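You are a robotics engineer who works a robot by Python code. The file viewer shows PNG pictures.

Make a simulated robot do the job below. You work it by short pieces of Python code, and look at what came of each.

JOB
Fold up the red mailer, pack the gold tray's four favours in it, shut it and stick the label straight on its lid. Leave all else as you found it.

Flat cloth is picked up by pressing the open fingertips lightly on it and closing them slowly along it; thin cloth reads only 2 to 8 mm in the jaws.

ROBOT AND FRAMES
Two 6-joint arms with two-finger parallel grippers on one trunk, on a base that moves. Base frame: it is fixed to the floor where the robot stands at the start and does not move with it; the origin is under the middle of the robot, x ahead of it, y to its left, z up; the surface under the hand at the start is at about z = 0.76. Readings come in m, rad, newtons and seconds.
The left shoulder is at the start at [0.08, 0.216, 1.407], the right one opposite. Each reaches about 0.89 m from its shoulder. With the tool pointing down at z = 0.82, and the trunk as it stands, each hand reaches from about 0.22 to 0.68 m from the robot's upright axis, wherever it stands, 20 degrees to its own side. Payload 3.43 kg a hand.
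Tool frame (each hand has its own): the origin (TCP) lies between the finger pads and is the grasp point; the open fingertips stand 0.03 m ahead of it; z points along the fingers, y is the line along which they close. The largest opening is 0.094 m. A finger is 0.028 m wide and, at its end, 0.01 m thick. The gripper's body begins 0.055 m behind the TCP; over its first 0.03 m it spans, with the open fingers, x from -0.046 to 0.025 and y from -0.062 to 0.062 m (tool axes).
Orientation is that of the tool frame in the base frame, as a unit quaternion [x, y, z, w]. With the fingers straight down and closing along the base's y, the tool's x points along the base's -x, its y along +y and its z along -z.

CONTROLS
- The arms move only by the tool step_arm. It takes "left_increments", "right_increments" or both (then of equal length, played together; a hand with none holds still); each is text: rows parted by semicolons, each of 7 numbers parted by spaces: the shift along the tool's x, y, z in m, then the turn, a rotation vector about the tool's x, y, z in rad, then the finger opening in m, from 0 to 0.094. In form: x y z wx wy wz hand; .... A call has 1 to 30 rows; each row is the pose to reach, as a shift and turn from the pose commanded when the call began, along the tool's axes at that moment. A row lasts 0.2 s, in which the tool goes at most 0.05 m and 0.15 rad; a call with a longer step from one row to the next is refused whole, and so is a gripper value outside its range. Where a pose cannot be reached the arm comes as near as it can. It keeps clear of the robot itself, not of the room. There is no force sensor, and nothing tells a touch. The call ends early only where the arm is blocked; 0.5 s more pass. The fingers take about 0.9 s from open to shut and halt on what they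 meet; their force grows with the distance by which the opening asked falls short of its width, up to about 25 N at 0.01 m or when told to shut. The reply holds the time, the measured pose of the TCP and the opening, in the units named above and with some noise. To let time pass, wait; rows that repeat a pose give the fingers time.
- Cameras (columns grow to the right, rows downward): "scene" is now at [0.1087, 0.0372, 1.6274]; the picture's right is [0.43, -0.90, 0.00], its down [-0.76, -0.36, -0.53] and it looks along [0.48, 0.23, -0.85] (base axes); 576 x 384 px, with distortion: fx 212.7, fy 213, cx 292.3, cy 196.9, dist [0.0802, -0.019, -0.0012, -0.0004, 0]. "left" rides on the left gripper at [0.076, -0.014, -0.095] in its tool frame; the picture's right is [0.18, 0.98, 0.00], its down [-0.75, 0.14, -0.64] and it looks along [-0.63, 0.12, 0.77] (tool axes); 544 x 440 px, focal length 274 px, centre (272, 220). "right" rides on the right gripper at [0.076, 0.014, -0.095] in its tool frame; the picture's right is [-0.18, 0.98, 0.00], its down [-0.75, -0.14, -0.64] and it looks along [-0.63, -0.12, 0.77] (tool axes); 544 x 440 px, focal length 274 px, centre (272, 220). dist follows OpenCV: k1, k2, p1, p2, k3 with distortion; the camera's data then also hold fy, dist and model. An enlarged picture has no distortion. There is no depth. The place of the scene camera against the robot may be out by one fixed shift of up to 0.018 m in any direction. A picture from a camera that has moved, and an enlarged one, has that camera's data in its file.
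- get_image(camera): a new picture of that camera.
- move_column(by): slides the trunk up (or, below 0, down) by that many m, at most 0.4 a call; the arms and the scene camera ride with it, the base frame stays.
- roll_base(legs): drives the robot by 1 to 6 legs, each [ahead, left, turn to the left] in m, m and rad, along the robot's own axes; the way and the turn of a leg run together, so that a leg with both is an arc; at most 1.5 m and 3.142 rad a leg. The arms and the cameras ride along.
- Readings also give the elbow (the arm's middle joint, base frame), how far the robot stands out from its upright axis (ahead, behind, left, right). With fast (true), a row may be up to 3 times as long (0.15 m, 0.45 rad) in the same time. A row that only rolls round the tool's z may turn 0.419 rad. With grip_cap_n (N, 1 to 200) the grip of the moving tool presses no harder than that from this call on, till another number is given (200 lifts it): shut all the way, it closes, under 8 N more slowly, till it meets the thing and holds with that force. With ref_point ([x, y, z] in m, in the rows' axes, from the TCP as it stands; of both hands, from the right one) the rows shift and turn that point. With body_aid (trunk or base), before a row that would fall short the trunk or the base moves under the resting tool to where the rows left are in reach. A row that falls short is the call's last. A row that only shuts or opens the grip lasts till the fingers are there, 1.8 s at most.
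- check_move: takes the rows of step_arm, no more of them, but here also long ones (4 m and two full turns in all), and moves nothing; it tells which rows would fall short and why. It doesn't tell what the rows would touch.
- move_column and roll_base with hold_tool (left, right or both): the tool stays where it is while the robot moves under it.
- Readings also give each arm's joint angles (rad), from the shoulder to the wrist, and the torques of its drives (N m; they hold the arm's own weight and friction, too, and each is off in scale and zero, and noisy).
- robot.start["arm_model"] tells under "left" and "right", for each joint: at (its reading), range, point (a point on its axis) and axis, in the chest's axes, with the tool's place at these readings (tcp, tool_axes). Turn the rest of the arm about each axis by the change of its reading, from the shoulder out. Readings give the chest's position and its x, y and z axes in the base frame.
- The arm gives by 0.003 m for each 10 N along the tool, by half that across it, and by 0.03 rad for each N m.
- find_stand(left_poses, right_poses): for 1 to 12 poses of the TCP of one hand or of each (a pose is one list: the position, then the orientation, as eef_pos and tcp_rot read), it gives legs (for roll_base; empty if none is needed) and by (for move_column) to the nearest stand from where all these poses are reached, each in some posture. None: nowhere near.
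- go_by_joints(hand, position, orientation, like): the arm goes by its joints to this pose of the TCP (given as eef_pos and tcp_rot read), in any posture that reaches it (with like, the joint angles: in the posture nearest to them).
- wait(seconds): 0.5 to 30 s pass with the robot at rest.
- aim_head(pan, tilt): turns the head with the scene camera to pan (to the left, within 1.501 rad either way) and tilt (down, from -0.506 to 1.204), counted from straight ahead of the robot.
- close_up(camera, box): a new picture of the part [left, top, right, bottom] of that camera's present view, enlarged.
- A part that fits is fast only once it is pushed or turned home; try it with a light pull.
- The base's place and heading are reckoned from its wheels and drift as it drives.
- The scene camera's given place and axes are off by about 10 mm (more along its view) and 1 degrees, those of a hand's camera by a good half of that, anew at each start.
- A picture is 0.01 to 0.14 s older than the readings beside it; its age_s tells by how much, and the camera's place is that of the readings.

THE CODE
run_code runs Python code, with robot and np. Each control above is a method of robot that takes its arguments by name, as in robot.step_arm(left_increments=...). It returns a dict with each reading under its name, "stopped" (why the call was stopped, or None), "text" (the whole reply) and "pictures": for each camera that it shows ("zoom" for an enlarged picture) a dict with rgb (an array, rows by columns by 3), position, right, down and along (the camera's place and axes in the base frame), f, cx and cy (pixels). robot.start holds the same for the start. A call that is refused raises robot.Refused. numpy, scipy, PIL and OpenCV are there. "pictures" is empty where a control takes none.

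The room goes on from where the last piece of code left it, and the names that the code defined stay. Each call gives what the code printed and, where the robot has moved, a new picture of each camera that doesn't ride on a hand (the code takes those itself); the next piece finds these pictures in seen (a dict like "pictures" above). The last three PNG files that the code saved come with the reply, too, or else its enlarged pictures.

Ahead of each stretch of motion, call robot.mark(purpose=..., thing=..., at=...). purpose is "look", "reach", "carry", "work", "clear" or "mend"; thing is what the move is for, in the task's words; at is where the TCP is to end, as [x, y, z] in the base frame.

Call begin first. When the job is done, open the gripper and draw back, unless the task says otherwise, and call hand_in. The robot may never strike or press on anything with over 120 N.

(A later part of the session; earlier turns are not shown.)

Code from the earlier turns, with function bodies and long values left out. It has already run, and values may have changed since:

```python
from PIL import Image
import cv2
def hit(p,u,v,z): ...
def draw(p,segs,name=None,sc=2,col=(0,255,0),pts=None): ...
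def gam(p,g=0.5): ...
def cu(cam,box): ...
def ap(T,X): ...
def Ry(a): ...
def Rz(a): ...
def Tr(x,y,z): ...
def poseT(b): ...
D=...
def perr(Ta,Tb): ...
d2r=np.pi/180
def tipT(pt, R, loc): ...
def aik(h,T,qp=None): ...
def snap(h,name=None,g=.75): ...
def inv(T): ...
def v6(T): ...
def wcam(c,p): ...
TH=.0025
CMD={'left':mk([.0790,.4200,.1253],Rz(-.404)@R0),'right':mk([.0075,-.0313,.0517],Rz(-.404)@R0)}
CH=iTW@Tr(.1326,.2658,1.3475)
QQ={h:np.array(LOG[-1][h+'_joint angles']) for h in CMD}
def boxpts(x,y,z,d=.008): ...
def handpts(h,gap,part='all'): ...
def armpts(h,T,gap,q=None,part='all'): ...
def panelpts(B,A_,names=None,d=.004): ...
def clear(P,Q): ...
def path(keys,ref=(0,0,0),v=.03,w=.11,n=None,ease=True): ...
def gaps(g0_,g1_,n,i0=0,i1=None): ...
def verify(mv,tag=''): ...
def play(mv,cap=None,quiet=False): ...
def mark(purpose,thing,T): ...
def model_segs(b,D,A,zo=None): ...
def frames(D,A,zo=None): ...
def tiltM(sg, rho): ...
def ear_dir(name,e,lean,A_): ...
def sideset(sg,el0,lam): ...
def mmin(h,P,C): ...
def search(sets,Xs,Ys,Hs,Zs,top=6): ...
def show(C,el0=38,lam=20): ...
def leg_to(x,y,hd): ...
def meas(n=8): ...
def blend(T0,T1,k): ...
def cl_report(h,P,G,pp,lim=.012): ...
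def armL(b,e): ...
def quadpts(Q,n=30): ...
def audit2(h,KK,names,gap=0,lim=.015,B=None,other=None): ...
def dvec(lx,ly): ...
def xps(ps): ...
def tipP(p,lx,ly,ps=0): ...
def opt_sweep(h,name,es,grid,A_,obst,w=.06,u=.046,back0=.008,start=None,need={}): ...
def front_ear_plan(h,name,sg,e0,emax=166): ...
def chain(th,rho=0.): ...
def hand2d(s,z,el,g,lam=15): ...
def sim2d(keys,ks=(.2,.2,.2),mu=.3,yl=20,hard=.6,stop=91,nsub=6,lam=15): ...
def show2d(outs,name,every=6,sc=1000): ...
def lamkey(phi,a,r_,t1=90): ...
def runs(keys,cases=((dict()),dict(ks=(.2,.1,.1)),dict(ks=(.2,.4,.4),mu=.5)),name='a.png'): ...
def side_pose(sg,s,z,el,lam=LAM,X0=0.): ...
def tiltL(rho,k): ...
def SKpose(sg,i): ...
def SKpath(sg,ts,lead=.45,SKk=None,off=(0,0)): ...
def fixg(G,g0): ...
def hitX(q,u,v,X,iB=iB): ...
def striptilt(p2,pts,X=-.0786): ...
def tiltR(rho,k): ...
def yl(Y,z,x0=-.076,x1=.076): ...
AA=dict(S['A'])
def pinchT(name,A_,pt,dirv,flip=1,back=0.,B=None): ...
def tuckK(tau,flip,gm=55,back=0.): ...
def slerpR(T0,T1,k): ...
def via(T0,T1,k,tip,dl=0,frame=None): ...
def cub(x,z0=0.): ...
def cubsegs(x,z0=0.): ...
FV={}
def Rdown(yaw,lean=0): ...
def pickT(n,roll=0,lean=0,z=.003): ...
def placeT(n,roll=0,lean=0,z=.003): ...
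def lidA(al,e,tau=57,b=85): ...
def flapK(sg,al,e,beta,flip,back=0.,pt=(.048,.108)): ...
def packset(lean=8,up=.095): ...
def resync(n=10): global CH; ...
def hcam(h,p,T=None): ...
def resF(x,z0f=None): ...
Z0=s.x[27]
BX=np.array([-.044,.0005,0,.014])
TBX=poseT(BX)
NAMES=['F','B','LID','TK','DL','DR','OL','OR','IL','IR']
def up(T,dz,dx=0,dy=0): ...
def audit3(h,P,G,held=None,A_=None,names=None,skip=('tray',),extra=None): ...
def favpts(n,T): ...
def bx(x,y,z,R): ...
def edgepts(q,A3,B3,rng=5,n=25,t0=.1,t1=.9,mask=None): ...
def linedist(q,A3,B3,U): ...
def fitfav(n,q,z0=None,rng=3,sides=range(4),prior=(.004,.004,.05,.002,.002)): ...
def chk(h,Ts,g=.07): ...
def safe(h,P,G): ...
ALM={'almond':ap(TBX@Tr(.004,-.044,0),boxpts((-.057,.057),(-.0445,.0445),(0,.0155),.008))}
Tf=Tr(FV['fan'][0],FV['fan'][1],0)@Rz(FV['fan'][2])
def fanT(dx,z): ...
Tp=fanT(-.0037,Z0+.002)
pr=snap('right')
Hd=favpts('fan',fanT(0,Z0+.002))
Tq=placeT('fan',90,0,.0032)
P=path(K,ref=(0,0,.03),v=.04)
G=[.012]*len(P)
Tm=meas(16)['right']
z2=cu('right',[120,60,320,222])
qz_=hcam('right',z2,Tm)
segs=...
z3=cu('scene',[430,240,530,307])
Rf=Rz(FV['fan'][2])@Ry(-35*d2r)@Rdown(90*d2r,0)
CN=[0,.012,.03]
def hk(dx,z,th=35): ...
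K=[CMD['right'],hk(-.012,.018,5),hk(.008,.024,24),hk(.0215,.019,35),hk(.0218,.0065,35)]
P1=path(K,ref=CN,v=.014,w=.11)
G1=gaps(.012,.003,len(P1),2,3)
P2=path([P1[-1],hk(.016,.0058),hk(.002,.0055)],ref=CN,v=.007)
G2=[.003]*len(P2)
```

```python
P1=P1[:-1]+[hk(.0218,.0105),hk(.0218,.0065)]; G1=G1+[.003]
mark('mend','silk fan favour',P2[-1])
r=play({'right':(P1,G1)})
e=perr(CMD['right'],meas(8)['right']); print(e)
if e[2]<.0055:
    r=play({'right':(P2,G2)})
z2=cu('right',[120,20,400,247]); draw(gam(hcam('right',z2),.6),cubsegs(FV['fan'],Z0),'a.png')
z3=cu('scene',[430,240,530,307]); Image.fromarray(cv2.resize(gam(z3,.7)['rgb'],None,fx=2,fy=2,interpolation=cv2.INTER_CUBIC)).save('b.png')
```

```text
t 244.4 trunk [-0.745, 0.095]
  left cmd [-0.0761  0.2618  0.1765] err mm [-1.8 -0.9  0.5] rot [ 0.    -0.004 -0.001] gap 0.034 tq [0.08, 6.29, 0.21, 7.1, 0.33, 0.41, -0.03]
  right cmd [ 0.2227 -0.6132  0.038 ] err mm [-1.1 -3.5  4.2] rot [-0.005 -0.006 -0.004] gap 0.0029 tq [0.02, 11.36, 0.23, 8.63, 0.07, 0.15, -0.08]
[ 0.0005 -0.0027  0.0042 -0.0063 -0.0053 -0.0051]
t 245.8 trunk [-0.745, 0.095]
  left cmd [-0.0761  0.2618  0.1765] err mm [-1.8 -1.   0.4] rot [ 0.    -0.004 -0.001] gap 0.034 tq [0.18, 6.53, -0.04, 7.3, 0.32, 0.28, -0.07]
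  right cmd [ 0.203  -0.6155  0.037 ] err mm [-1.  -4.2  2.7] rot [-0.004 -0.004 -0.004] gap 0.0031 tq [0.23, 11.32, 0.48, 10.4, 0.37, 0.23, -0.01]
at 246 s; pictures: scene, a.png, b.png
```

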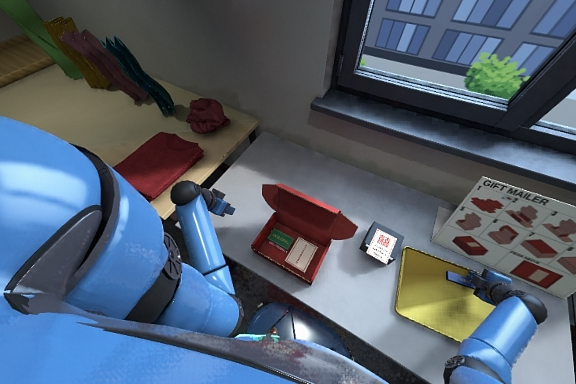

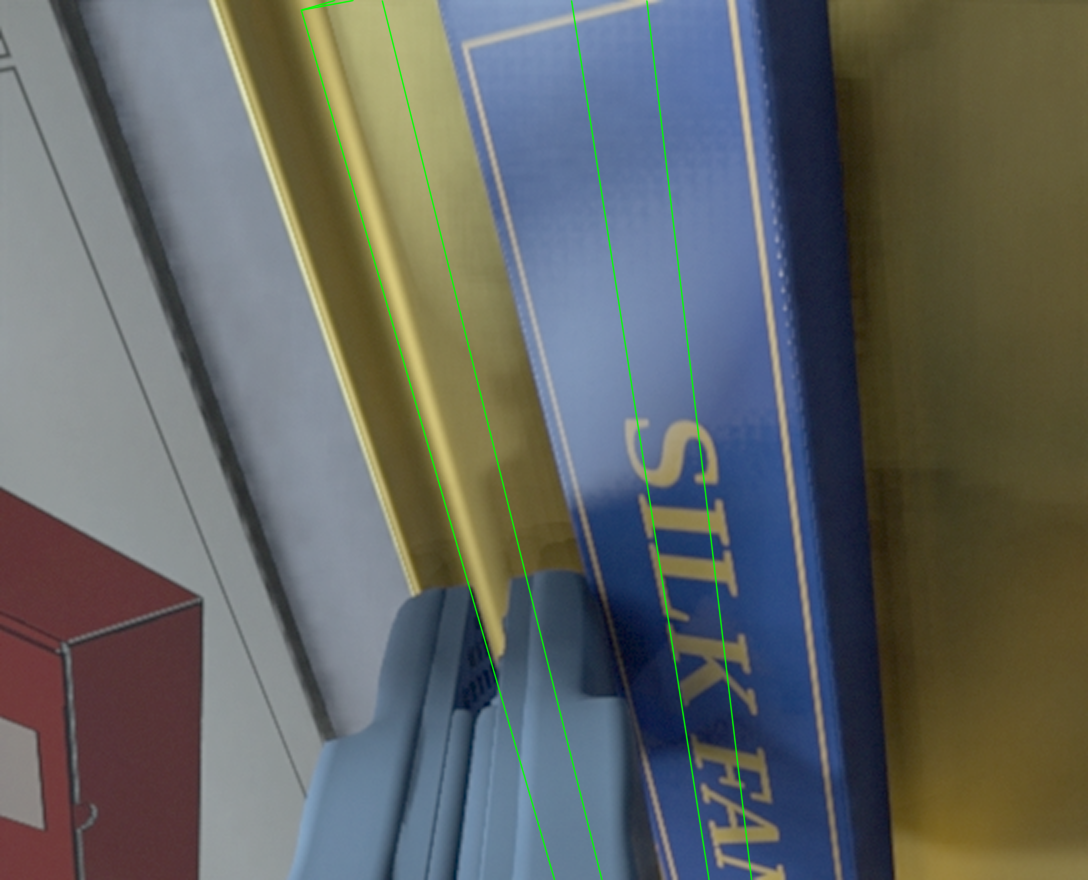

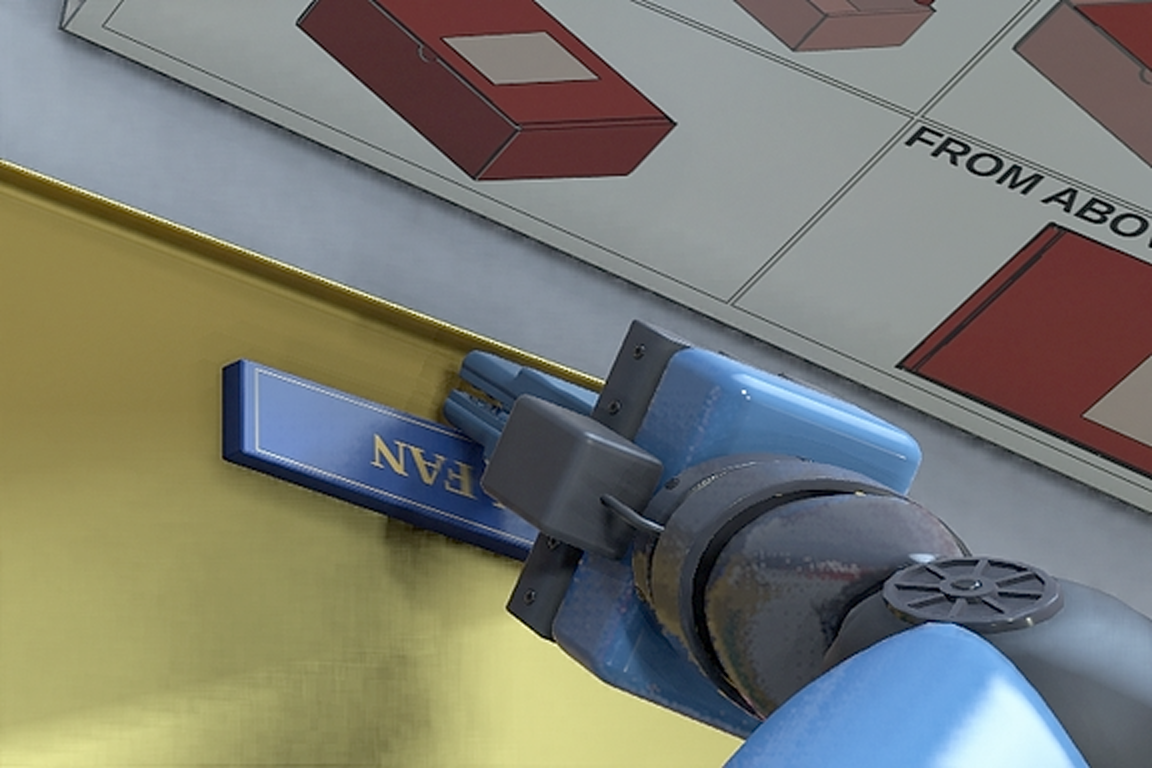

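```python
pr=snap('right'); q=hcam('right',pr,Tr(0,0,.0025)@CMD['right'])
FV['fan'][:2]-=Tf[:2,0]*.0172
xf=fitfav('fan',q,rng=2.5,sides=(0,1,2),prior=(.004,.004,.05,.0003,.0003)); draw(gam(q,.7),cubsegs(xf,Z0),'a.png')
```

```text
fan [13, 14, 12, 21] med 0.9 [ 0.1915 -0.6172  0.124   0.0307  0.1492  0.0107] d mm [ 0.2 -0.4  8.6  0.1  0.   0. ]
at 246 s; pictures: a.png
```

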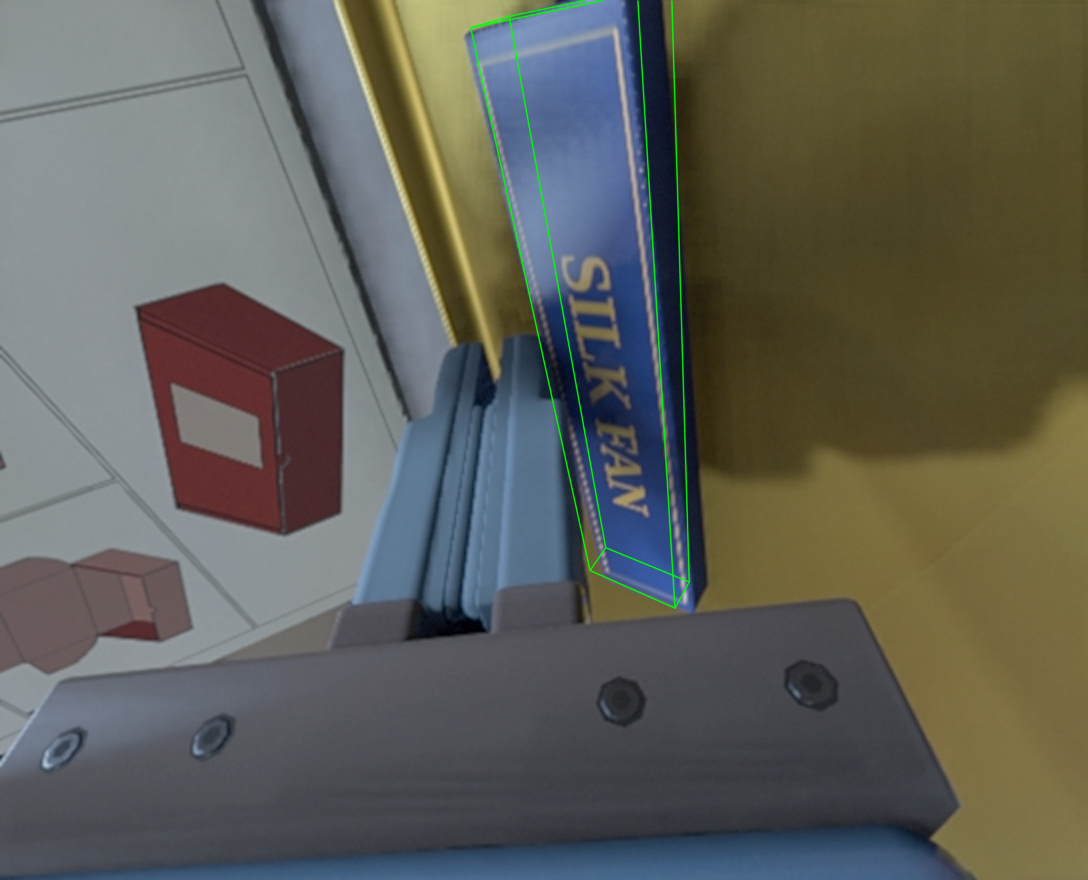

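```python
c=np.array([hit(q,u/2,v/2,Z0+.0107) for u,v in[(466,36),(601,573),(692,610),(627,10)]]); print(c)
d=(c[1]-c[0])+(c[2]-c[3]); yw=np.arctan2(d[1],d[0])-np.pi/2; print(yw,c.mean(0))
FV['fan']=np.array([c.mean(0)[0],c.mean(0)[1],yw,.0306,.1492,.0107])
xf=fitfav('fan',q,rng=1.5,sides=(0,1,2),prior=(.001,.001,.01,.0003,.0003)); draw(gam(q,.7),cubsegs(FV['fan'],Z0),'a.png')
Tp=pickT('fan',90,0,Z0+.0012); Tf0=Tf; Tf=Tr(FV['fan'][0],FV['fan'][1],0)@Rz(FV['fan'][2])
def ft(dx,z,th): return tipT(ap(Tf,[dx,0,z]),Rz(FV['fan'][2])@Ry(-th*d2r)@Rdown(90*d2r,0),[0,0,.03])
print(ap(inv(Tf),ap(CMD['right'],[0,0,.03])))
K=[CMD['right'],ft(.028,.026,29),ft(.012,.032,12),ft(.001,.022,0),Tp]
P=path(K,ref=(0,0,.03),v=.009,w=.11); G=gaps(.003,.047,len(P),2,6); verify({'right':(P,G)}); print(safe('right',P,G))
for T,g_ in zip(P,G): print(ap(inv(Tf),ap(T,[[0,g_/2+.01,.03],[0,-g_/2-.01,.03]]))[:,[0,2]].ravel().round(4),g_)
```

```text
[[ 0.2172 -0.6883  0.0132]
 [ 0.1932 -0.5434  0.0132]
 [ 0.1619 -0.549   0.0132]
 [ 0.187  -0.6914  0.0132]]
0.16923229700943376 [ 0.1898 -0.618   0.0132]
fan [14, 13, 15, 25] med 0.54 [ 0.1902 -0.6177  0.1631  0.0309  0.1492  0.0107] d mm [ 0.4  0.3 -6.1  0.3 -0.   0. ]
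[ 0.0306 -0.0007  0.0124]
 right rows 11 step [0.0064 0.1212] margin 0.58 j2 row10 dq 0.13 zmin 0.0037
 arm-arm 0.424 row 0
True
[0.0206 0.0119 0.0398 0.0246] 0.003
[0.0191 0.018  0.0388 0.0297] 0.003
[0.0118 0.0194 0.042  0.035 ] 0.013999999999999999
[0.0015 0.0212 0.0432 0.0383] 0.024999999999999998
[-0.0105  0.0236  0.0432  0.0394] 0.036000000000000004
[-0.0222  0.0257  0.0436  0.038 ] 0.047
[-0.0289  0.0257  0.038   0.03  ] 0.047
[-0.0325  0.0221  0.0345  0.0221] 0.047
[-0.0331  0.0163  0.0339  0.0163] 0.047
[-0.0334  0.0099  0.0336  0.0099] 0.047
[-0.0335  0.0037  0.0335  0.0037] 0.047
at 246 s; pictures: scene, a.png
```

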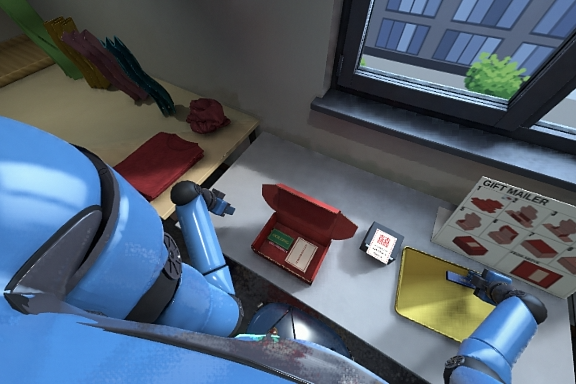

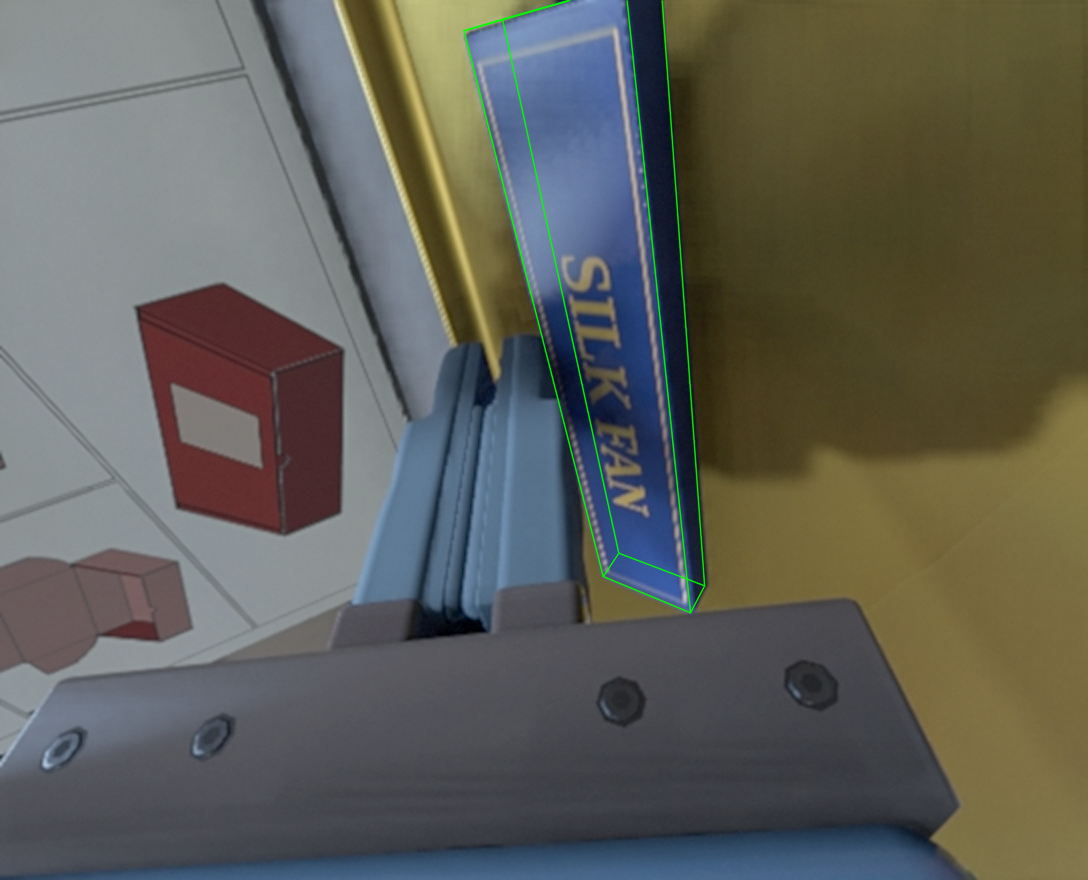

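```python
mark('reach','silk fan favour',Tp)
r=play({'right':(P,G)})
e=perr(CMD['right'],meas(8)['right']); print(e)
if e[2]<.005:
    r=play({'right':([Tp],[.012])},cap=14)
pr=snap('right'); draw(gam(hcam('right',pr,Tr(0,0,.0025)@CMD['right']),.7),cubsegs(FV['fan'],Z0),'a.png')
Hd=favpts('fan',Tp); Tq=placeT('fan',90,0,.0022)
K=[Tp,up(Tp,.03,-.004,.004),bx(.14,-.5,.095,Rdown(1.67,3)),bx(.03,-.3,.112,Rdown(1.6,6)),bx(-.022,-.12,.108,Rdown(90*d2r,7)),bx(-.033,-.024,.097,Rdown(90*d2r,5)),bx(-.035,-.021,.06,Rdown(90*d2r,1.5)),up(Tq,.018),Tq]
P=path(K,ref=(0,0,.03),v=.04); G=[.012]*len(P); verify({'right':(P,G)}); audit3('right',P,[.042]*len(P),Hd,extra=ALM); print(safe('right',P,G))
```

```text
t 248.3 trunk [-0.745, 0.095]
  left cmd [-0.0761  0.2618  0.1765] err mm [-1.4 -1.   0.3] rot [ 0.    -0.004 -0.001] gap 0.034 tq [0.04, 6.4, 0.28, 7.63, 0.29, 0.33, -0.03]
  right cmd [ 0.1898 -0.618   0.0337] err mm [-1.5 -3.9  2.8] rot [-0.003  0.    -0.004] gap 0.0471 tq [0.32, 15.77, 0.25, 9.69, -0.03, -0.13, 0.01]
[ 0.0001 -0.0034  0.0025 -0.003   0.0004 -0.0036]
t 249.5 trunk [-0.745, 0.095]
  left cmd [-0.0761  0.2618  0.1765] err mm [-1.8 -1.   0.4] rot [ 0.    -0.004 -0.001] gap 0.034 tq [0.03, 6.37, 0.14, 7.44, 0.34, 0.31, -0.06]
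  right cmd [ 0.1898 -0.618   0.0337] err mm [-1.5 -3.6  2.8] rot [-0.002 -0.001 -0.004] gap 0.0308 tq [0.08, 15.84, 0.54, 9.45, -0.02, -0.01, -0.07]
 right rows 24 step [0.0401 0.0479] margin 0.14 j4 row9 dq 0.19 zmin 0.0177
 arm-arm 0.134 row 22
{('body', 'F'): (0.023, 23), ('fing', 'F'): (0.012, 23), ('fing', 'OR'): (0.025, 17), ('fing', 'IR'): (0.026, 17), ('fing', 'almond'): (0.002, 23), ('fing', 'oolong'): (0.014, 23), ('held', 'OR'): (0.018, 18), ('held', 'IR'): (0.015, 19), ('held', 'almond'): (0.003, 23), ('held', 'oolong'): (0.007, 23)}
True
at 250 s; pictures: scene, a.png
```

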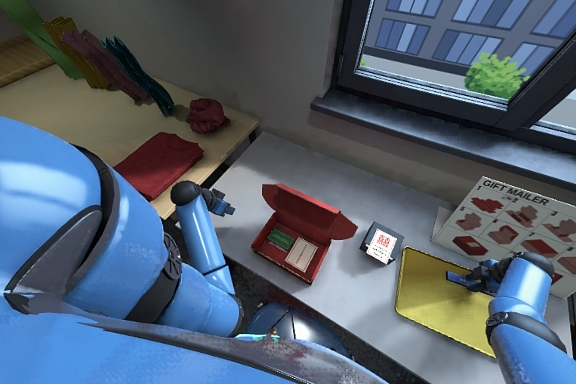

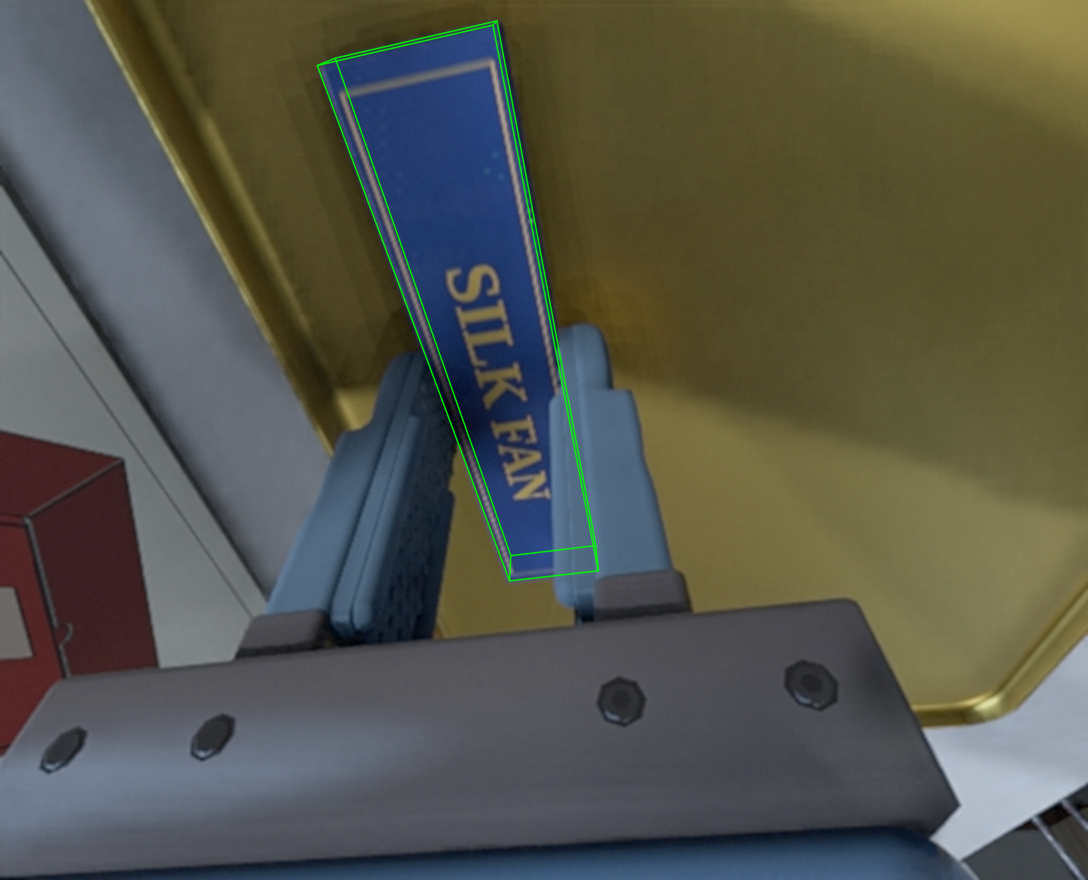

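```python
mark('carry','silk fan favour',Tq); r=play({'right':(P,G)})
pr=snap('right'); draw(gam(hcam('right',pr),.7),model_segs(BX,D,AA),'a.png')
p=cu('scene',[235,170,425,297]); draw(gam(wcam('scene',p),.8),[],'b.png')
```

```text
t 254.8 trunk [-0.745, 0.095]
  left cmd [-0.0761  0.2618  0.1765] err mm [-2.6 -1.6  1. ] rot [ 0.    -0.003 -0.003] gap 0.034 tq [-0.07, 6.39, 0.37, 7.22, 0.34, 0.36, -0.04]
  right cmd [-0.0787 -0.023   0.0477] err mm [ 1.1 -4.1  1.9] rot [ 0.003 -0.008 -0.005] gap 0.0308 tq [0.11, 9.07, 0.52, 6.38, 0.03, -0.1, -0.01]
at 255 s; pictures: scene, a.png, b.png
```

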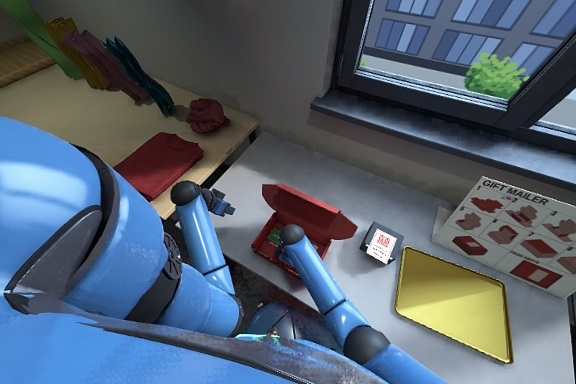

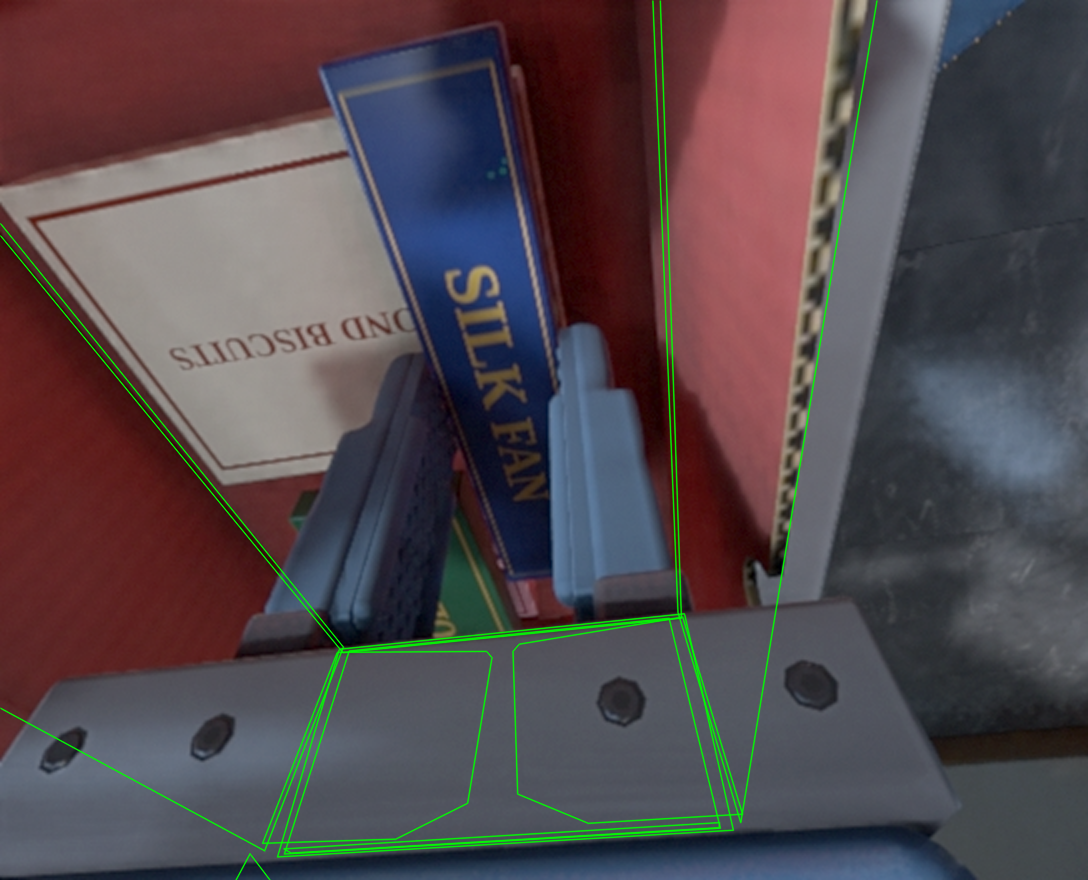

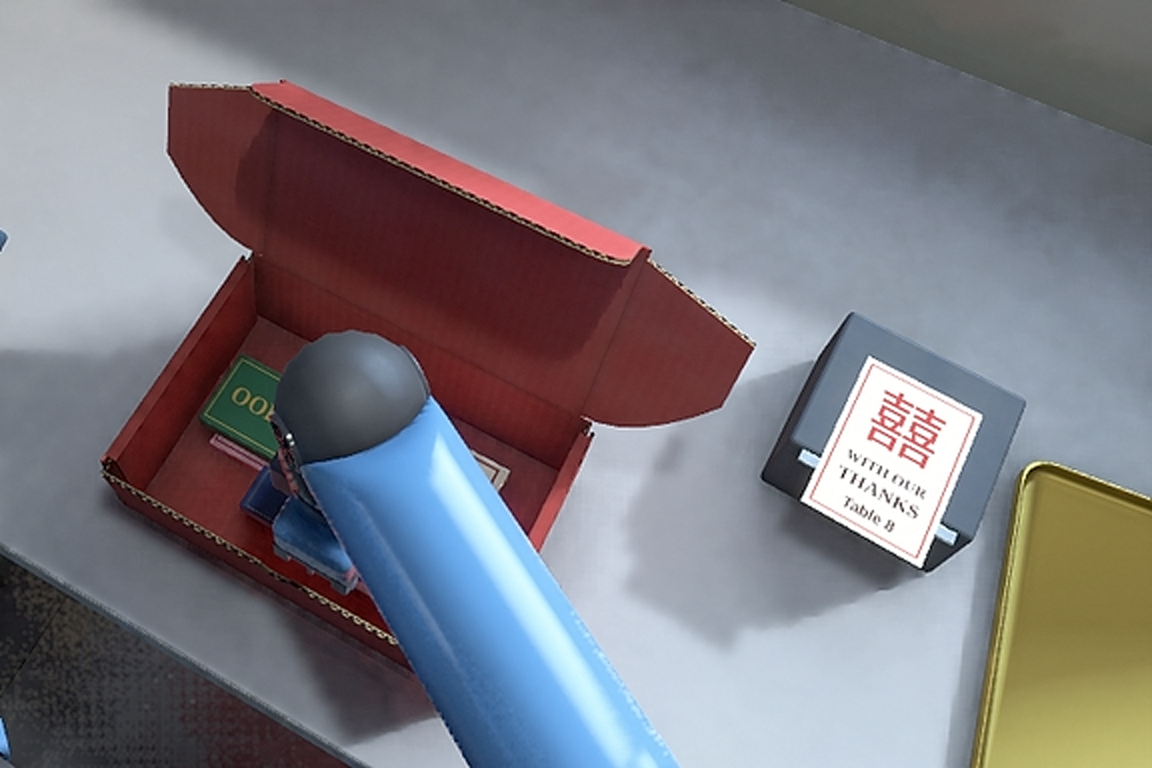

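```python
PT=(.043,.102)
SEQ=[(105,0),(102,30),(97,60),(91,92),(80,96),(68,95),(58,92),(50,90)]
def flaps(sg,beta=40,seq=SEQ): return [flapK(sg,al,e,beta,-sg,0,PT) for al,e in seq]
def lam(al,tau,a=.04,b=.04,y=0.,roll=1,bb=85,B=None,back=0.,open_=0.):
    A_=lidA(al,89,tau,bb); F=frames(D,A_); T=poseT(BX if B is None else B)
    PA=ap(F['LID'],[D['ld']-a,0,-TH]); PB=ap(F['TK'],[b,0,-TH]); v=PB-PA; g_=np.linalg.norm(v); v/=g_
    zz=np.array([-v[2],0,v[0]]); zz*=-np.sign(zz[2]); yy=v*roll; R=np.stack([np.cross(yy,zz),yy,zz],1)
    m=(PA+PB)/2+v*open_/2; m[1]=y
    return T@tipT(m,R,[0,0,.03+back]),g_+open_,A_
LS=[(50,57),(42,80),(35,100),(29,106),(21,106)]
for s in LS: T,g_,A_=lam(*s); F=frames(D,A_); print(s,ap(inv(TBX),ap(T,[0,0,.03])).round(3),T[:3,2].round(2),round(g_,4),'tip',ap(F['TK'],[D['tk'],0,-TH]).round(4))
def Rhor(yaw,pitch,roll): return Rz(yaw)@Ry(-(90-pitch)*d2r)@Rdown(roll*90*d2r,0)
def labsets(roll): return [tipT([.091,-.2945,.0715],Rhor(-.04,0,roll),[0,0,.03]),tipT([.07,-.2945,.13],Rhor(-.04,8,roll),[0,0,.03]),bx(-.04,-.019,.097,Rhor(0,8,roll)),bx(-.08,-.019,.10,Rhor(0,8,roll)),bx(-.04,-.019,.14,Rhor(0,8,roll))]
def mm2(h,P,C):
    o=9
    for T in P:
        q,m=aik(h,inv(C)@T); o=min(o,m.min(),(.98+(q[0] if h=='right' else -q[0]))*2)
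    return o
SETS={'fR':('right',[k for k,a in flaps(-1)]+[flapK(-1,105,0,40,1,.05,PT)[0],flapK(-1,50,90,40,1,.05,PT)[0]]),
      'fL':('left',[k for k,a in flaps(1)]+[flapK(1,105,12,40,-1,.05,PT)[0],flapK(1,50,90,40,-1,.05,PT)[0]]),
      'lam':('right',[lam(*s)[0] for s in LS]+[lam(50,57,back=.03)[0],bx(-.07,0,.082,Rdown(90*d2r,0))]),
      'bs':('left',[bx(.105,.04,.03,Rdown(0,0)),bx(.115,.1,.12,Rdown(0,10))]),
      'lab':('right',labsets(1)),'lp':('left',[bx(.04,-.019,.083,Rdown(0,10)),bx(-.04,-.019,.083,Rdown(0,10))])}
out=[]
for x in(-.44,-.47,-.5,-.53,-.56,-.59):
  for y in(-.08,-.04,0,.04):
    for hd in(-.1,0,.1):
      for z in(.65,.69,.73):
        C=Tr(x,y,z)@Rz(hd); m=[mm2(h,P,C) for h,P in SETS.values()]; out.append([min(m),x,y,hd,z]+m)
out=np.array(sorted(out,reverse=True)); print(list(SETS)); print(out[:10].round(2))
```

```text
(50, 57) [-0.02   0.     0.185] [-0.37 -0.01 -0.93] 0.0715 tip [-0.0886  0.      0.1934]
(42, 80) [-0.031 -0.     0.161] [-0.03 -0.   -1.  ] 0.0629 tip [-0.0898  0.      0.1406]
(35, 100) [-0.034 -0.     0.142] [ 0.26  0.   -0.97] 0.0533 tip [-0.0748  0.      0.1031]
(29, 106) [-0.038  0.     0.128] [ 0.41  0.01 -0.91] 0.0501 tip [-0.0689  0.      0.0836]
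(21, 106) [-0.044 -0.     0.11 ] [ 0.53  0.01 -0.85] 0.0501 tip [-0.0679  0.      0.0616]
['fR', 'fL', 'lam', 'bs', 'lab', 'lp']
[[-0.13 -0.56  0.   -0.1   0.65 -0.13  0.06 -0.13  0.43 -0.12  0.41]
 [-0.18 -0.53  0.04  0.    0.69  0.2   0.17 -0.18 -0.14 -0.15  0.54]
 [-0.19 -0.56  0.    0.    0.65  0.2   0.11 -0.19 -0.02 -0.04  0.43]
 [-0.19 -0.56 -0.04  0.1   0.65  0.11 -0.13 -0.19 -0.12 -0.15  0.44]
 [-0.2  -0.56  0.04 -0.1   0.65 -0.2   0.09 -0.18  0.44 -0.04  0.42]
 [-0.21 -0.56 -0.04  0.    0.65  0.2   0.1  -0.14  0.46 -0.21  0.42]
 [-0.22 -0.56 -0.04  0.    0.69 -0.09 -0.13 -0.02 -0.17 -0.22  0.54]
 [-0.23 -0.59 -0.04  0.    0.65 -0.17 -0.21 -0.06 -0.17 -0.23  0.44]
 [-0.23 -0.53  0.    0.1   0.69  0.1   0.2  -0.18 -0.21 -0.23  0.55]
 [-0.23 -0.56  0.04  0.    0.65 -0.02  0.14 -0.23 -0.13  0.11  0.44]]
at 255 s; pictures: none, as the robot has not moved
```

```python
def chkat(h,Ts,C):
    return [('ok' if 'every row' in (t:=chk(h,[CH@inv(C)@T])) else t[38:90]) for T in Ts]
C=Tr(-.52,0,.70)
for n in('lab',):
    h,P=SETS[n]
    for T,t in zip(P,chkat(h,P,C)):
        q,m=aik(h,inv(C)@T); print(n,q.round(2),m.min().round(2),t)
for a,b in[(.04,.04),(.025,.045),(.02,.045)]:
    print(a,b,[ (lam(*s,a=a,b=b)[0][:3,2].round(2)[[0,2]].tolist(),round(lam(*s,a=a,b=b)[1],3),aik('right',inv(C)@lam(*s,a=a,b=b)[0])[1].min().round(2)) for s in LS])
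for n in('fR','fL','bs','lp'):
    h,P=SETS[n]
    for T,t in zip(P,chkat(h,P,C)):
        q,m=aik(h,inv(C)@T); print(n,q.round(2),m.min().round(2),t)
```

```text
lab [ 0.23  0.35  0.    0.22  2.92 -1.01  1.69] -0.15 w 1: joint 4 at its end (1 is at the shoulder); shor
lab [ 0.24 -0.05  0.    1.17  2.56 -0.37  2.09] 0.31 w 1: the arm can't take that pose from this posture;
lab [-1.   -0.14  0.    1.13 -1.79 -1.01  0.61] 0.87 w 1: the arm would meet the robot's body; short by 0
lab [-1.16 -0.2   0.    1.19 -1.69 -1.14  0.58] 0.71 w 1: the arm would meet the robot's body; short by 0
lab [-1.   -0.22  0.    1.36 -1.69 -0.98  0.42] 0.87 w 1: the arm would meet the robot's body; short by 0
0.04 0.04 [([-0.37, -0.93], np.float64(0.071), np.float64(-0.06)), ([-0.03, -1.0], np.float64(0.063), np.float64(0.16)), ([0.26, -0.97], np.float64(0.053), np.float64(0.45)), ([0.41, -0.91], np.float64(0.05), np.float64(0.63)), ([0.53, -0.85], np.float64(0.05), np.float64(0.81))]
0.025 0.045 [([-0.22, -0.97], np.float64(0.063), np.float64(-0.03)), ([0.19, -0.98], np.float64(0.057), np.float64(0.31)), ([0.55, -0.84], np.float64(0.049), np.float64(0.73)), ([0.69, -0.72], np.float64(0.047), np.float64(0.81)), ([0.79, -0.62], np.float64(0.047), np.float64(0.92))]
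0.02 0.045 [([-0.17, -0.98], np.float64(0.06), np.float64(-0.01)), ([0.26, -0.96], np.float64(0.054), np.float64(0.37)), ([0.62, -0.78], np.float64(0.048), np.float64(0.74)), ([0.76, -0.64], np.float64(0.046), np.float64(0.84)), ([0.85, -0.53], np.float64(0.046), np.float64(0.89))]
fR [ 0.16  0.72  0.    0.66  0.65 -1.73 -1.67] 0.28 ok
fR [ 0.15  0.29  0.    1.44  0.61 -1.64 -1.08] 0.37 ok
fR [-0.    0.    0.    1.82  0.34 -1.33 -0.51] 0.68 ok
fR [-0.34 -0.11  0.    1.89 -0.25 -1.14  0.39] 0.68 ok
fR [-0.44 -0.23  0.    1.87 -0.5  -0.9   0.7 ] 0.7 ok
fR [-0.51 -0.32  0.    1.77 -0.9  -0.64  1.11] 0.8 ok
fR [-0.54 -0.35  0.    1.62 -1.47 -0.52  1.66] 0.8 ok
fR [-0.55 -0.34  0.    1.44 -1.99 -0.58  2.16] 0.82 ok
fR [ 0.22  0.75  0.    0.71  0.64 -1.83 -1.65] 0.18 ok
fR [-0.72 -0.45  0.    1.54 -1.85 -0.73  2.09] 0.71 ok
fL [ 0.18  0.67  0.    0.73  0.66 -1.75 -1.63] 0.26 ok
fL [ 0.16  0.27  0.    1.47  0.61 -1.63 -1.06] 0.38 ok
fL [-0.   -0.01  0.    1.83  0.33 -1.32 -0.48] 0.68 ok
fL [-0.34 -0.12  0.    1.89 -0.27 -1.15  0.42] 0.67  1: the arm would meet the other arm; short by 0.12 
fL [-0.46 -0.23  0.    1.87 -0.53 -0.92  0.75] 0.7  1: the arm would meet the robot's body; short by 0.
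fL [-0.53 -0.32  0.    1.77 -0.93 -0.68  1.16] 0.8  1: the arm would meet the robot's body; short by 0.
fL [-0.57 -0.35  0.    1.62 -1.47 -0.57  1.68] 0.8  1: the arm would meet the robot's body; short by 0.
fL [-0.58 -0.33  0.    1.44 -1.93 -0.63  2.13] 0.82  1: the arm would meet the robot's body; short by 0.
fL [ 0.24  0.52  0.    1.15  0.67 -1.86 -1.35] 0.15 ok
fL [-0.77 -0.44  0.    1.54 -1.8  -0.8   2.06] 0.71  1: the arm would meet the robot's body; short by 0.
bs [-0.33  0.78  0.    0.22  0.   -1.    0.35] -0.02  1: the arm would meet the other arm; short by 0.233
bs [-0.24  0.36  0.    1.25 -0.04 -1.44  0.25] 0.56  1: the arm would meet the other arm; short by 0.145
lp [-0.53  0.3   0.    1.22 -0.09 -1.38  0.56] 0.63  1: the arm would meet the other arm; short by 0.257
lp [-0.64  0.11  0.    1.49 -0.11 -1.46  0.66] 0.55  1: the arm would meet the other arm; short by 0.272
at 255 s; pictures: scene
```

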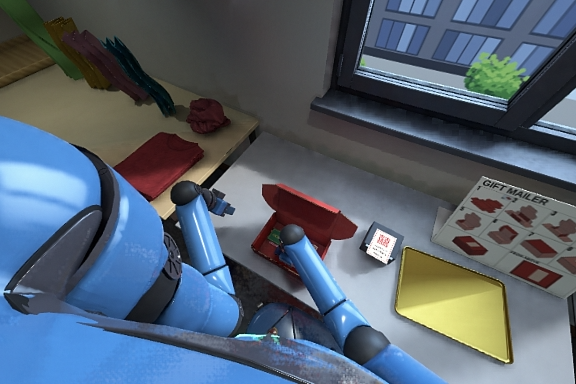

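```python
def lam2(al,tau,g_=.05,b=.045,y=0.,thmin=5,hov=0.,bb=85,B=None,back=0.,roll=1):
    """tuck finger's inner tip edge on the tuck at b; lean chosen so that the lid finger hovers hov over the lid"""
    A_=lidA(al,89,tau,bb); F=frames(D,A_); T=poseT(BX if B is None else B); PB=ap(F['TK'],[b,0,-TH]); iL=inv(F['LID'])
    ths=np.arange(70,thmin-.01,-.1)*d2r; h_=np.array([-TH-ap(iL,PB+g_*np.array([np.cos(t),0,np.sin(t)]))[2] for t in ths]); k=np.where(h_<hov)[0]; th=ths[k[0]] if len(k) else ths[-1]
    v=np.array([np.cos(th),0,np.sin(th)]); zz=np.array([np.sin(th),0,-np.cos(th)]); yy=-v*roll; R=np.stack([np.cross(yy,zz),yy,zz],1); m=PB+v*g_/2; m[1]=y
    return T@tipT(m,R,[0,0,.03+back]),A_,th/d2r,D['ld']-ap(iL,PB+g_*v)[0]
for s in LS: o=lam2(*s,hov=.001); print(s,ap(inv(TBX),ap(o[0],[0,0,.03])).round(3),round(o[2],1),round(o[3],4),o[0][:3,0].round(2))
def mm3(h,P,C,plus=False):
    o=9
    for T in P:
        q,m=aik(h,inv(C)@T,np.array([0,0,0,1,0,1.,0]) if plus else None); o=min(o,m.min(),(.98+(q[0] if h=='right' else -q[0]))*2)
    return o
SETS['lam']=('right',[lam2(*s)[0] for s in LS]+[lam2(50,57,back=.02,thmin=10)[0],bx(-.07,0,.082,Rdown(90*d2r,0))])
SETS['bs']=('left',[bx(.10,.04,.045,Rdown(0,8)),bx(.115,.1,.12,Rdown(0,10))])
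out=[]
for x in(-.47,-.5,-.53,-.56,-.59):
  for y in(-.04,0,.04,.08):
    for hd in(-.2,-.1,0,.1,.2):
      b1=max([(min(mm3(*SETS[n],Tr(x,y,z)@Rz(hd)) for n in('fR','fL','lam','bs')),z) for z in(.62,.65,.68,.71,.74)])
      b2=max([(min(mm3(*SETS['lab'],Tr(x,y,z)@Rz(hd),True),mm3(*SETS['lp'],Tr(x,y,z)@Rz(hd))),z) for z in(.53,.59,.65)])
      out.append([min(b1[0],b2[0]),x,y,hd,*b1,*b2])
out=np.array(out); print(out[np.argsort(-out[:,0])[:8]].round(2)); print(out[np.argsort(-out[:,4])[:5]].round(2)); print(out[np.argsort(-out[:,6])[:5]].round(2))
```

```text
(50, 57) [-0.034 -0.     0.199] 5.0 0.0031 [ 0.01 -1.    0.  ]
(42, 80) [-0.044 -0.     0.17 ] 25.9 0.0098 [ 0.01 -1.    0.  ]
(35, 100) [-0.041 -0.     0.145] 34.3 0.0243 [ 0.01 -1.    0.  ]
(29, 106) [-0.042  0.     0.128] 37.4 0.0312 [ 0.01 -1.    0.  ]
(21, 106) [-0.048  0.     0.11 ] 45.4 0.0312 [ 0.01 -1.    0.  ]
[[ 0.04 -0.53  0.08  0.    0.04  0.68  0.21  0.65]
 [-0.02 -0.56  0.04  0.   -0.02  0.65  0.18  0.65]
 [-0.02 -0.56  0.04  0.1  -0.02  0.65  0.26  0.65]
 [-0.04 -0.53  0.08 -0.1  -0.04  0.65  0.16  0.65]
 [-0.04 -0.56  0.    0.    0.01  0.65 -0.04  0.65]
 [-0.05 -0.53  0.04  0.1   0.05  0.68 -0.05  0.65]
 [-0.06 -0.56  0.    0.1  -0.06  0.65  0.04  0.65]
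 [-0.08 -0.53  0.04  0.2  -0.08  0.65 -0.03  0.65]]
[[-0.39 -0.5   0.04  0.    0.23  0.74 -0.39  0.65]
 [-0.52 -0.5   0.    0.1   0.17  0.74 -0.52  0.65]
 [-0.28 -0.53  0.    0.    0.16  0.71 -0.28  0.65]
 [-0.54 -0.5   0.    0.    0.16  0.74 -0.54  0.65]
 [-0.42 -0.53 -0.04  0.    0.15  0.71 -0.42  0.65]]
[[-0.37 -0.59  0.04  0.2  -0.37  0.62  0.48  0.65]
 [-0.38 -0.59  0.08  0.2  -0.38  0.62  0.41  0.59]
 [-0.15 -0.56  0.08  0.2  -0.15  0.62  0.39  0.65]
 [-0.41 -0.59  0.    0.2  -0.41  0.62  0.37  0.65]
 [-0.12 -0.56  0.08  0.1  -0.12  0.65  0.37  0.65]]
at 255 s; pictures: none, as the robot has not moved
```

```python
for C in [Tr(-.5,.02,.74),Tr(-.5,.03,.73),Tr(-.51,.02,.72),Tr(-.49,.03,.74)]:
    print(C[:3,3],{n:[round(aik(SETS[n][0],inv(C)@T)[1].min(),2) for T in SETS[n][1]] for n in('lam','bs')},{n:round(mm3(*SETS[n],C),2) for n in('fR','fL')})
def chk2(TL,TR,gl=.02,gr=.02):
    f=lambda h,Ts,g:'; '.join(' '.join('%.5f'%x for x in np.r_[v6(inv(CMD[h])@T),g]) for T in Ts)
    return robot.check_move(left_increments=f('left',TL,gl),right_increments=f('right',TR,gr))['text']
C1=Tr(-.5,.025,.735); M1=CH@inv(C1)
FL=[k for k,a in flaps(1)]; FR=[k for k,a in flaps(-1)]
print(chk2([M1@T for T in FL],[M1@T for T in FR]))
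CHs=CH; CH=C1; QQs=dict(QQ); QQ['left']=aik('left',inv(CH)@FL[0])[0]; QQ['right']=aik('right',inv(CH)@FR[0])[0]
audit2('right',flaps(-1),['F','B','LID','TK','OL','OR','IL','IR'],.007,lim=.025)
audit2('left',flaps(1),['F','B','LID','TK','OL','OR','IL','IR'],.007,lim=.025)
print(FL[-1].round(3),FR[-1].round(3))
CH=CHs; QQ.update(QQs)
```

```text
[-0.5   0.02  0.74] {'lam': [np.float64(0.23), np.float64(0.61), np.float64(0.8), np.float64(0.86), np.float64(0.92), np.float64(0.24), np.float64(0.52)], 'bs': [np.float64(0.6), np.float64(0.67)]} {'fR': np.float64(0.25), 'fL': np.float64(0.22)}
[-0.5   0.03  0.73] {'lam': [np.float64(0.2), np.float64(0.58), np.float64(0.75), np.float64(0.81), np.float64(0.89), np.float64(0.2), np.float64(0.48)], 'bs': [np.float64(0.65), np.float64(0.64)]} {'fR': np.float64(0.21), 'fL': np.float64(0.21)}
[-0.51  0.02  0.72] {'lam': [np.float64(0.18), np.float64(0.55), np.float64(0.75), np.float64(0.81), np.float64(0.89), np.float64(0.18), np.float64(0.46)], 'bs': [np.float64(0.69), np.float64(0.62)]} {'fR': np.float64(0.21), 'fL': np.float64(0.19)}
[-0.49  0.03  0.74] {'lam': [np.float64(0.23), np.float64(0.61), np.float64(0.76), np.float64(0.83), np.float64(0.88), np.float64(0.23), np.float64(0.51)], 'bs': [np.float64(0.65), np.float64(0.66)]} {'fR': np.float64(0.2), 'fL': np.float64(0.22)}
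every row is in reach
0 m0.34 [ 0.115 -0.161  0.178] body {} fing {} z0.166 
1 m0.41 [ 0.089 -0.155  0.184] body {} fing {} z0.174 
2 m0.75 [ 0.064 -0.139  0.185] body {} fing {} z0.177 
3 m0.71 [ 0.047 -0.116  0.182] body {'TK': 0.016} fing {} z0.173 
4 m0.75 [ 0.029 -0.113  0.172] body {'TK': 0.015} fing {} z0.162 
5 m0.78 [ 0.011 -0.114  0.158] body {'TK': 0.015} fing {} z0.125 
6 m0.77 [-0.002 -0.116  0.143] body {'TK': 0.016} fing {} z0.083 
7 m0.57 [-0.01  -0.118  0.13 ] body {'TK': 0.017} fing {} z0.047 
0 m0.33 [0.115 0.161 0.178] body {} fing {} z0.166 
1 m0.47 [0.089 0.155 0.184] body {} fing {} z0.174 
2 m0.78 [0.064 0.139 0.185] body {} fing {} z0.177 
3 m0.75 [0.047 0.116 0.182] body {'TK': 0.016} fing {} z0.173 
4 m0.80 [0.029 0.113 0.172] body {'TK': 0.015} fing {} z0.162 
5 m0.85 [0.011 0.114 0.158] body {'TK': 0.015} fing {} z0.125 
6 m0.84 [-0.002  0.116  0.143] body {'TK': 0.016} fing {} z0.083 
7 m0.79 [-0.01   0.118  0.13 ] body {'TK': 0.017} fing {} z0.047 
[[-0.174 -0.014  0.985 -0.085]
 [-0.002  1.     0.014  0.118]
 [-0.985  0.    -0.174  0.135]
 [ 0.     0.     0.     1.   ]] [[-0.174 -0.014  0.985 -0.082]
 [-0.002  1.     0.014 -0.118]
 [-0.985 -0.    -0.174  0.135]
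 [ 0.     0.     0.     1.   ]]
at 255 s; pictures: scene
```

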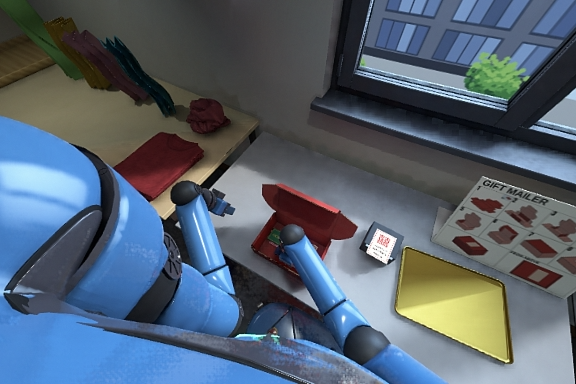

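```python
def preflap(sg,back=.065,al=105,e=None):
    e=(12 if sg>0 else 0) if e is None else e
    return flapK(sg,al,e,40,-sg,back,PT)[0]
for bk in(.065,):
  for k in np.linspace(0,1,5):
    for z in(.65,.735):
        C=Tr(CH[0,3]+(-.5-CH[0,3])*k,CH[1,3]+(.025-CH[1,3])*k,z)@Rz(.082*(1-k))
        print(k,z,[(aik(h,inv(C)@preflap(sg,bk))[1].min().round(2),aik(h,inv(C)@preflap(sg,bk))[0].round(2)) for h,sg in(('left',1),('right',-1))])
print(preflap(1).round(3),preflap(-1).round(3),CH,CMD['left'].round(3))
```

```text
0.0 0.65 [(np.float64(-0.27), array([ 0.6 ,  0.53,  0.  ,  1.33,  0.63, -2.27, -1.62])), (np.float64(0.03), array([-0.06,  0.27,  0.  ,  1.7 ,  0.8 , -1.97, -1.01]))]
0.0 0.735 [(np.float64(-0.05), array([ 0.6 ,  0.52,  0.  ,  1.08,  0.54, -2.06, -1.79])), (np.float64(0.22), array([-0.06,  0.23,  0.  ,  1.48,  0.75, -1.79, -1.2 ]))]
0.25 0.65 [(np.float64(-0.23), array([ 0.51,  0.49,  0.  ,  1.4 ,  0.68, -2.23, -1.49])), (np.float64(-0.03), array([ 0.04,  0.34,  0.  ,  1.6 ,  0.8 , -2.04, -1.13]))]
0.25 0.735 [(np.float64(-0.02), array([ 0.51,  0.47,  0.  ,  1.17,  0.59, -2.03, -1.67])), (np.float64(0.15), array([ 0.04,  0.31,  0.  ,  1.38,  0.73, -1.85, -1.32]))]
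0.5 0.65 [(np.float64(-0.17), array([ 0.41,  0.46,  0.  ,  1.45,  0.71, -2.18, -1.37])), (np.float64(-0.07), array([ 0.14,  0.43,  0.  ,  1.46,  0.78, -2.08, -1.25]))]
0.5 0.735 [(np.float64(0.03), array([ 0.41,  0.44,  0.  ,  1.22,  0.63, -1.98, -1.55])), (np.float64(0.12), array([ 0.14,  0.41,  0.  ,  1.23,  0.71, -1.89, -1.44]))]
0.75 0.65 [(np.float64(-0.1), array([ 0.31,  0.46,  0.  ,  1.45,  0.73, -2.1 , -1.27])), (np.float64(-0.08), array([ 0.22,  0.54,  0.  ,  1.28,  0.74, -2.09, -1.39]))]
0.75 0.735 [(np.float64(0.1), array([ 0.31,  0.43,  0.  ,  1.23,  0.65, -1.91, -1.45])), (np.float64(0.12), array([ 0.22,  0.54,  0.  ,  1.01,  0.67, -1.89, -1.58]))]
1.0 0.65 [(np.float64(-0.01), array([ 0.22,  0.47,  0.  ,  1.43,  0.73, -2.02, -1.18])), (np.float64(-0.06), array([ 0.28,  0.69,  0.  ,  1.02,  0.69, -2.06, -1.55]))]
1.0 0.735 [(np.float64(0.18), array([ 0.22,  0.45,  0.  ,  1.2 ,  0.67, -1.83, -1.36])), (np.float64(0.2), array([ 0.28,  0.74,  0.  ,  0.65,  0.61, -1.81, -1.75]))]
[[-0.331  0.942 -0.06   0.066]
 [ 0.745  0.221 -0.63   0.221]
 [-0.58  -0.253 -0.775  0.254]
 [ 0.     0.     0.     1.   ]] [[-0.156 -0.966 -0.207  0.093]
 [-0.768 -0.014  0.64  -0.219]
 [-0.621  0.259 -0.74   0.248]
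 [ 0.     0.     0.     1.   ]] [[ 0.9966 -0.0824  0.     -0.3959]
 [ 0.0824  0.9966  0.     -0.2057]
 [ 0.      0.      1.      0.6499]
 [ 0.      0.      0.      1.    ]] [[-0.928 -0.022  0.372 -0.076]
 [-0.02   1.     0.009  0.262]
 [-0.373  0.001 -0.928  0.176]
 [ 0.     0.     0.     1.   ]]
at 255 s; pictures: none, as the robot has not moved
```

```python
T0=CMD['right'].copy()
Rn=Rz(.35)@Ry(-22*d2r)@Rdown(65*d2r,0); TN=bx(.015,-.215,.125,Rn)
K=[T0,up(T0,.035),bx(-.03,-.045,.103,Rdown(90*d2r,5)),blend(bx(-.01,-.13,.122,Rn),bx(-.01,-.13,.122,Rdown(90*d2r,5)),.4),TN]
P=path(K,ref=(0,0,.03),v=.038); G=gaps(.042,.034,len(P),6,7); verify({'right':(P,G)}); audit3('right',P,G); print(safe('right',P,G))
for k in np.linspace(0,1,5):
    C=Tr(CH[0,3]+(-.5-CH[0,3])*k,CH[1,3]+(.025-CH[1,3])*k,.735)@Rz(.082*(1-k))
    print(k,[(aik(h,inv(C)@up(T,.085))[1].min().round(2),aik(h,inv(C)@up(T,.085))[0].round(2)) for h,T in(('left',CMD['left']),('right',TN))])
pp=panelpts(BX,AA,NAMES)
for dz in(0,.03,.06,.085): S=armpts('right',up(TN,dz),.034); print(dz,{n:round(clear(S,pp[n]),3) for n in('DR','TK','LID')})
```

```text
right rows 10 step [0.034  0.0896] margin 0.27 j4 row3 dq 0.16 zmin 0.0392
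 arm-arm 0.133 row 1
{('fing', 'F'): (0.014, 0)}
True
0.0 [(np.float64(0.31), array([ 0.85, -0.12,  0.  ,  2.06,  0.3 , -1.69, -0.84])), (np.float64(0.45), array([-0.64, -0.27,  0.  ,  2.12, -0.13, -1.49, -0.79]))]
0.25 [(np.float64(0.36), array([ 0.69, -0.19,  0.  ,  2.13,  0.25, -1.64, -0.67])), (np.float64(0.43), array([-0.41, -0.29,  0.  ,  2.13, -0.04, -1.46, -1.03]))]
0.5 [(np.float64(0.4), array([ 0.49, -0.24,  0.  ,  2.17,  0.18, -1.59, -0.47])), (np.float64(0.45), array([-0.18, -0.26,  0.  ,  2.11,  0.05, -1.47, -1.27]))]
0.75 [(np.float64(0.39), array([ 0.28, -0.25,  0.  ,  2.18,  0.1 , -1.56, -0.26])), (np.float64(0.51), array([ 0.02, -0.19,  0.  ,  2.05,  0.13, -1.5 , -1.48]))]
1.0 [(np.float64(0.42), array([ 0.07, -0.22,  0.  ,  2.15,  0.02, -1.55, -0.05])), (np.float64(0.47), array([ 0.17, -0.1 ,  0.  ,  1.96,  0.19, -1.53, -1.65]))]
0 {'DR': 0.067, 'TK': 0.118, 'LID': 0.106}
0.03 {'DR': 0.071, 'TK': 0.111, 'LID': 0.111}
0.06 {'DR': 0.079, 'TK': 0.112, 'LID': 0.116}
0.085 {'DR': 0.086, 'TK': 0.114, 'LID': 0.121}
at 255 s; pictures: scene
```

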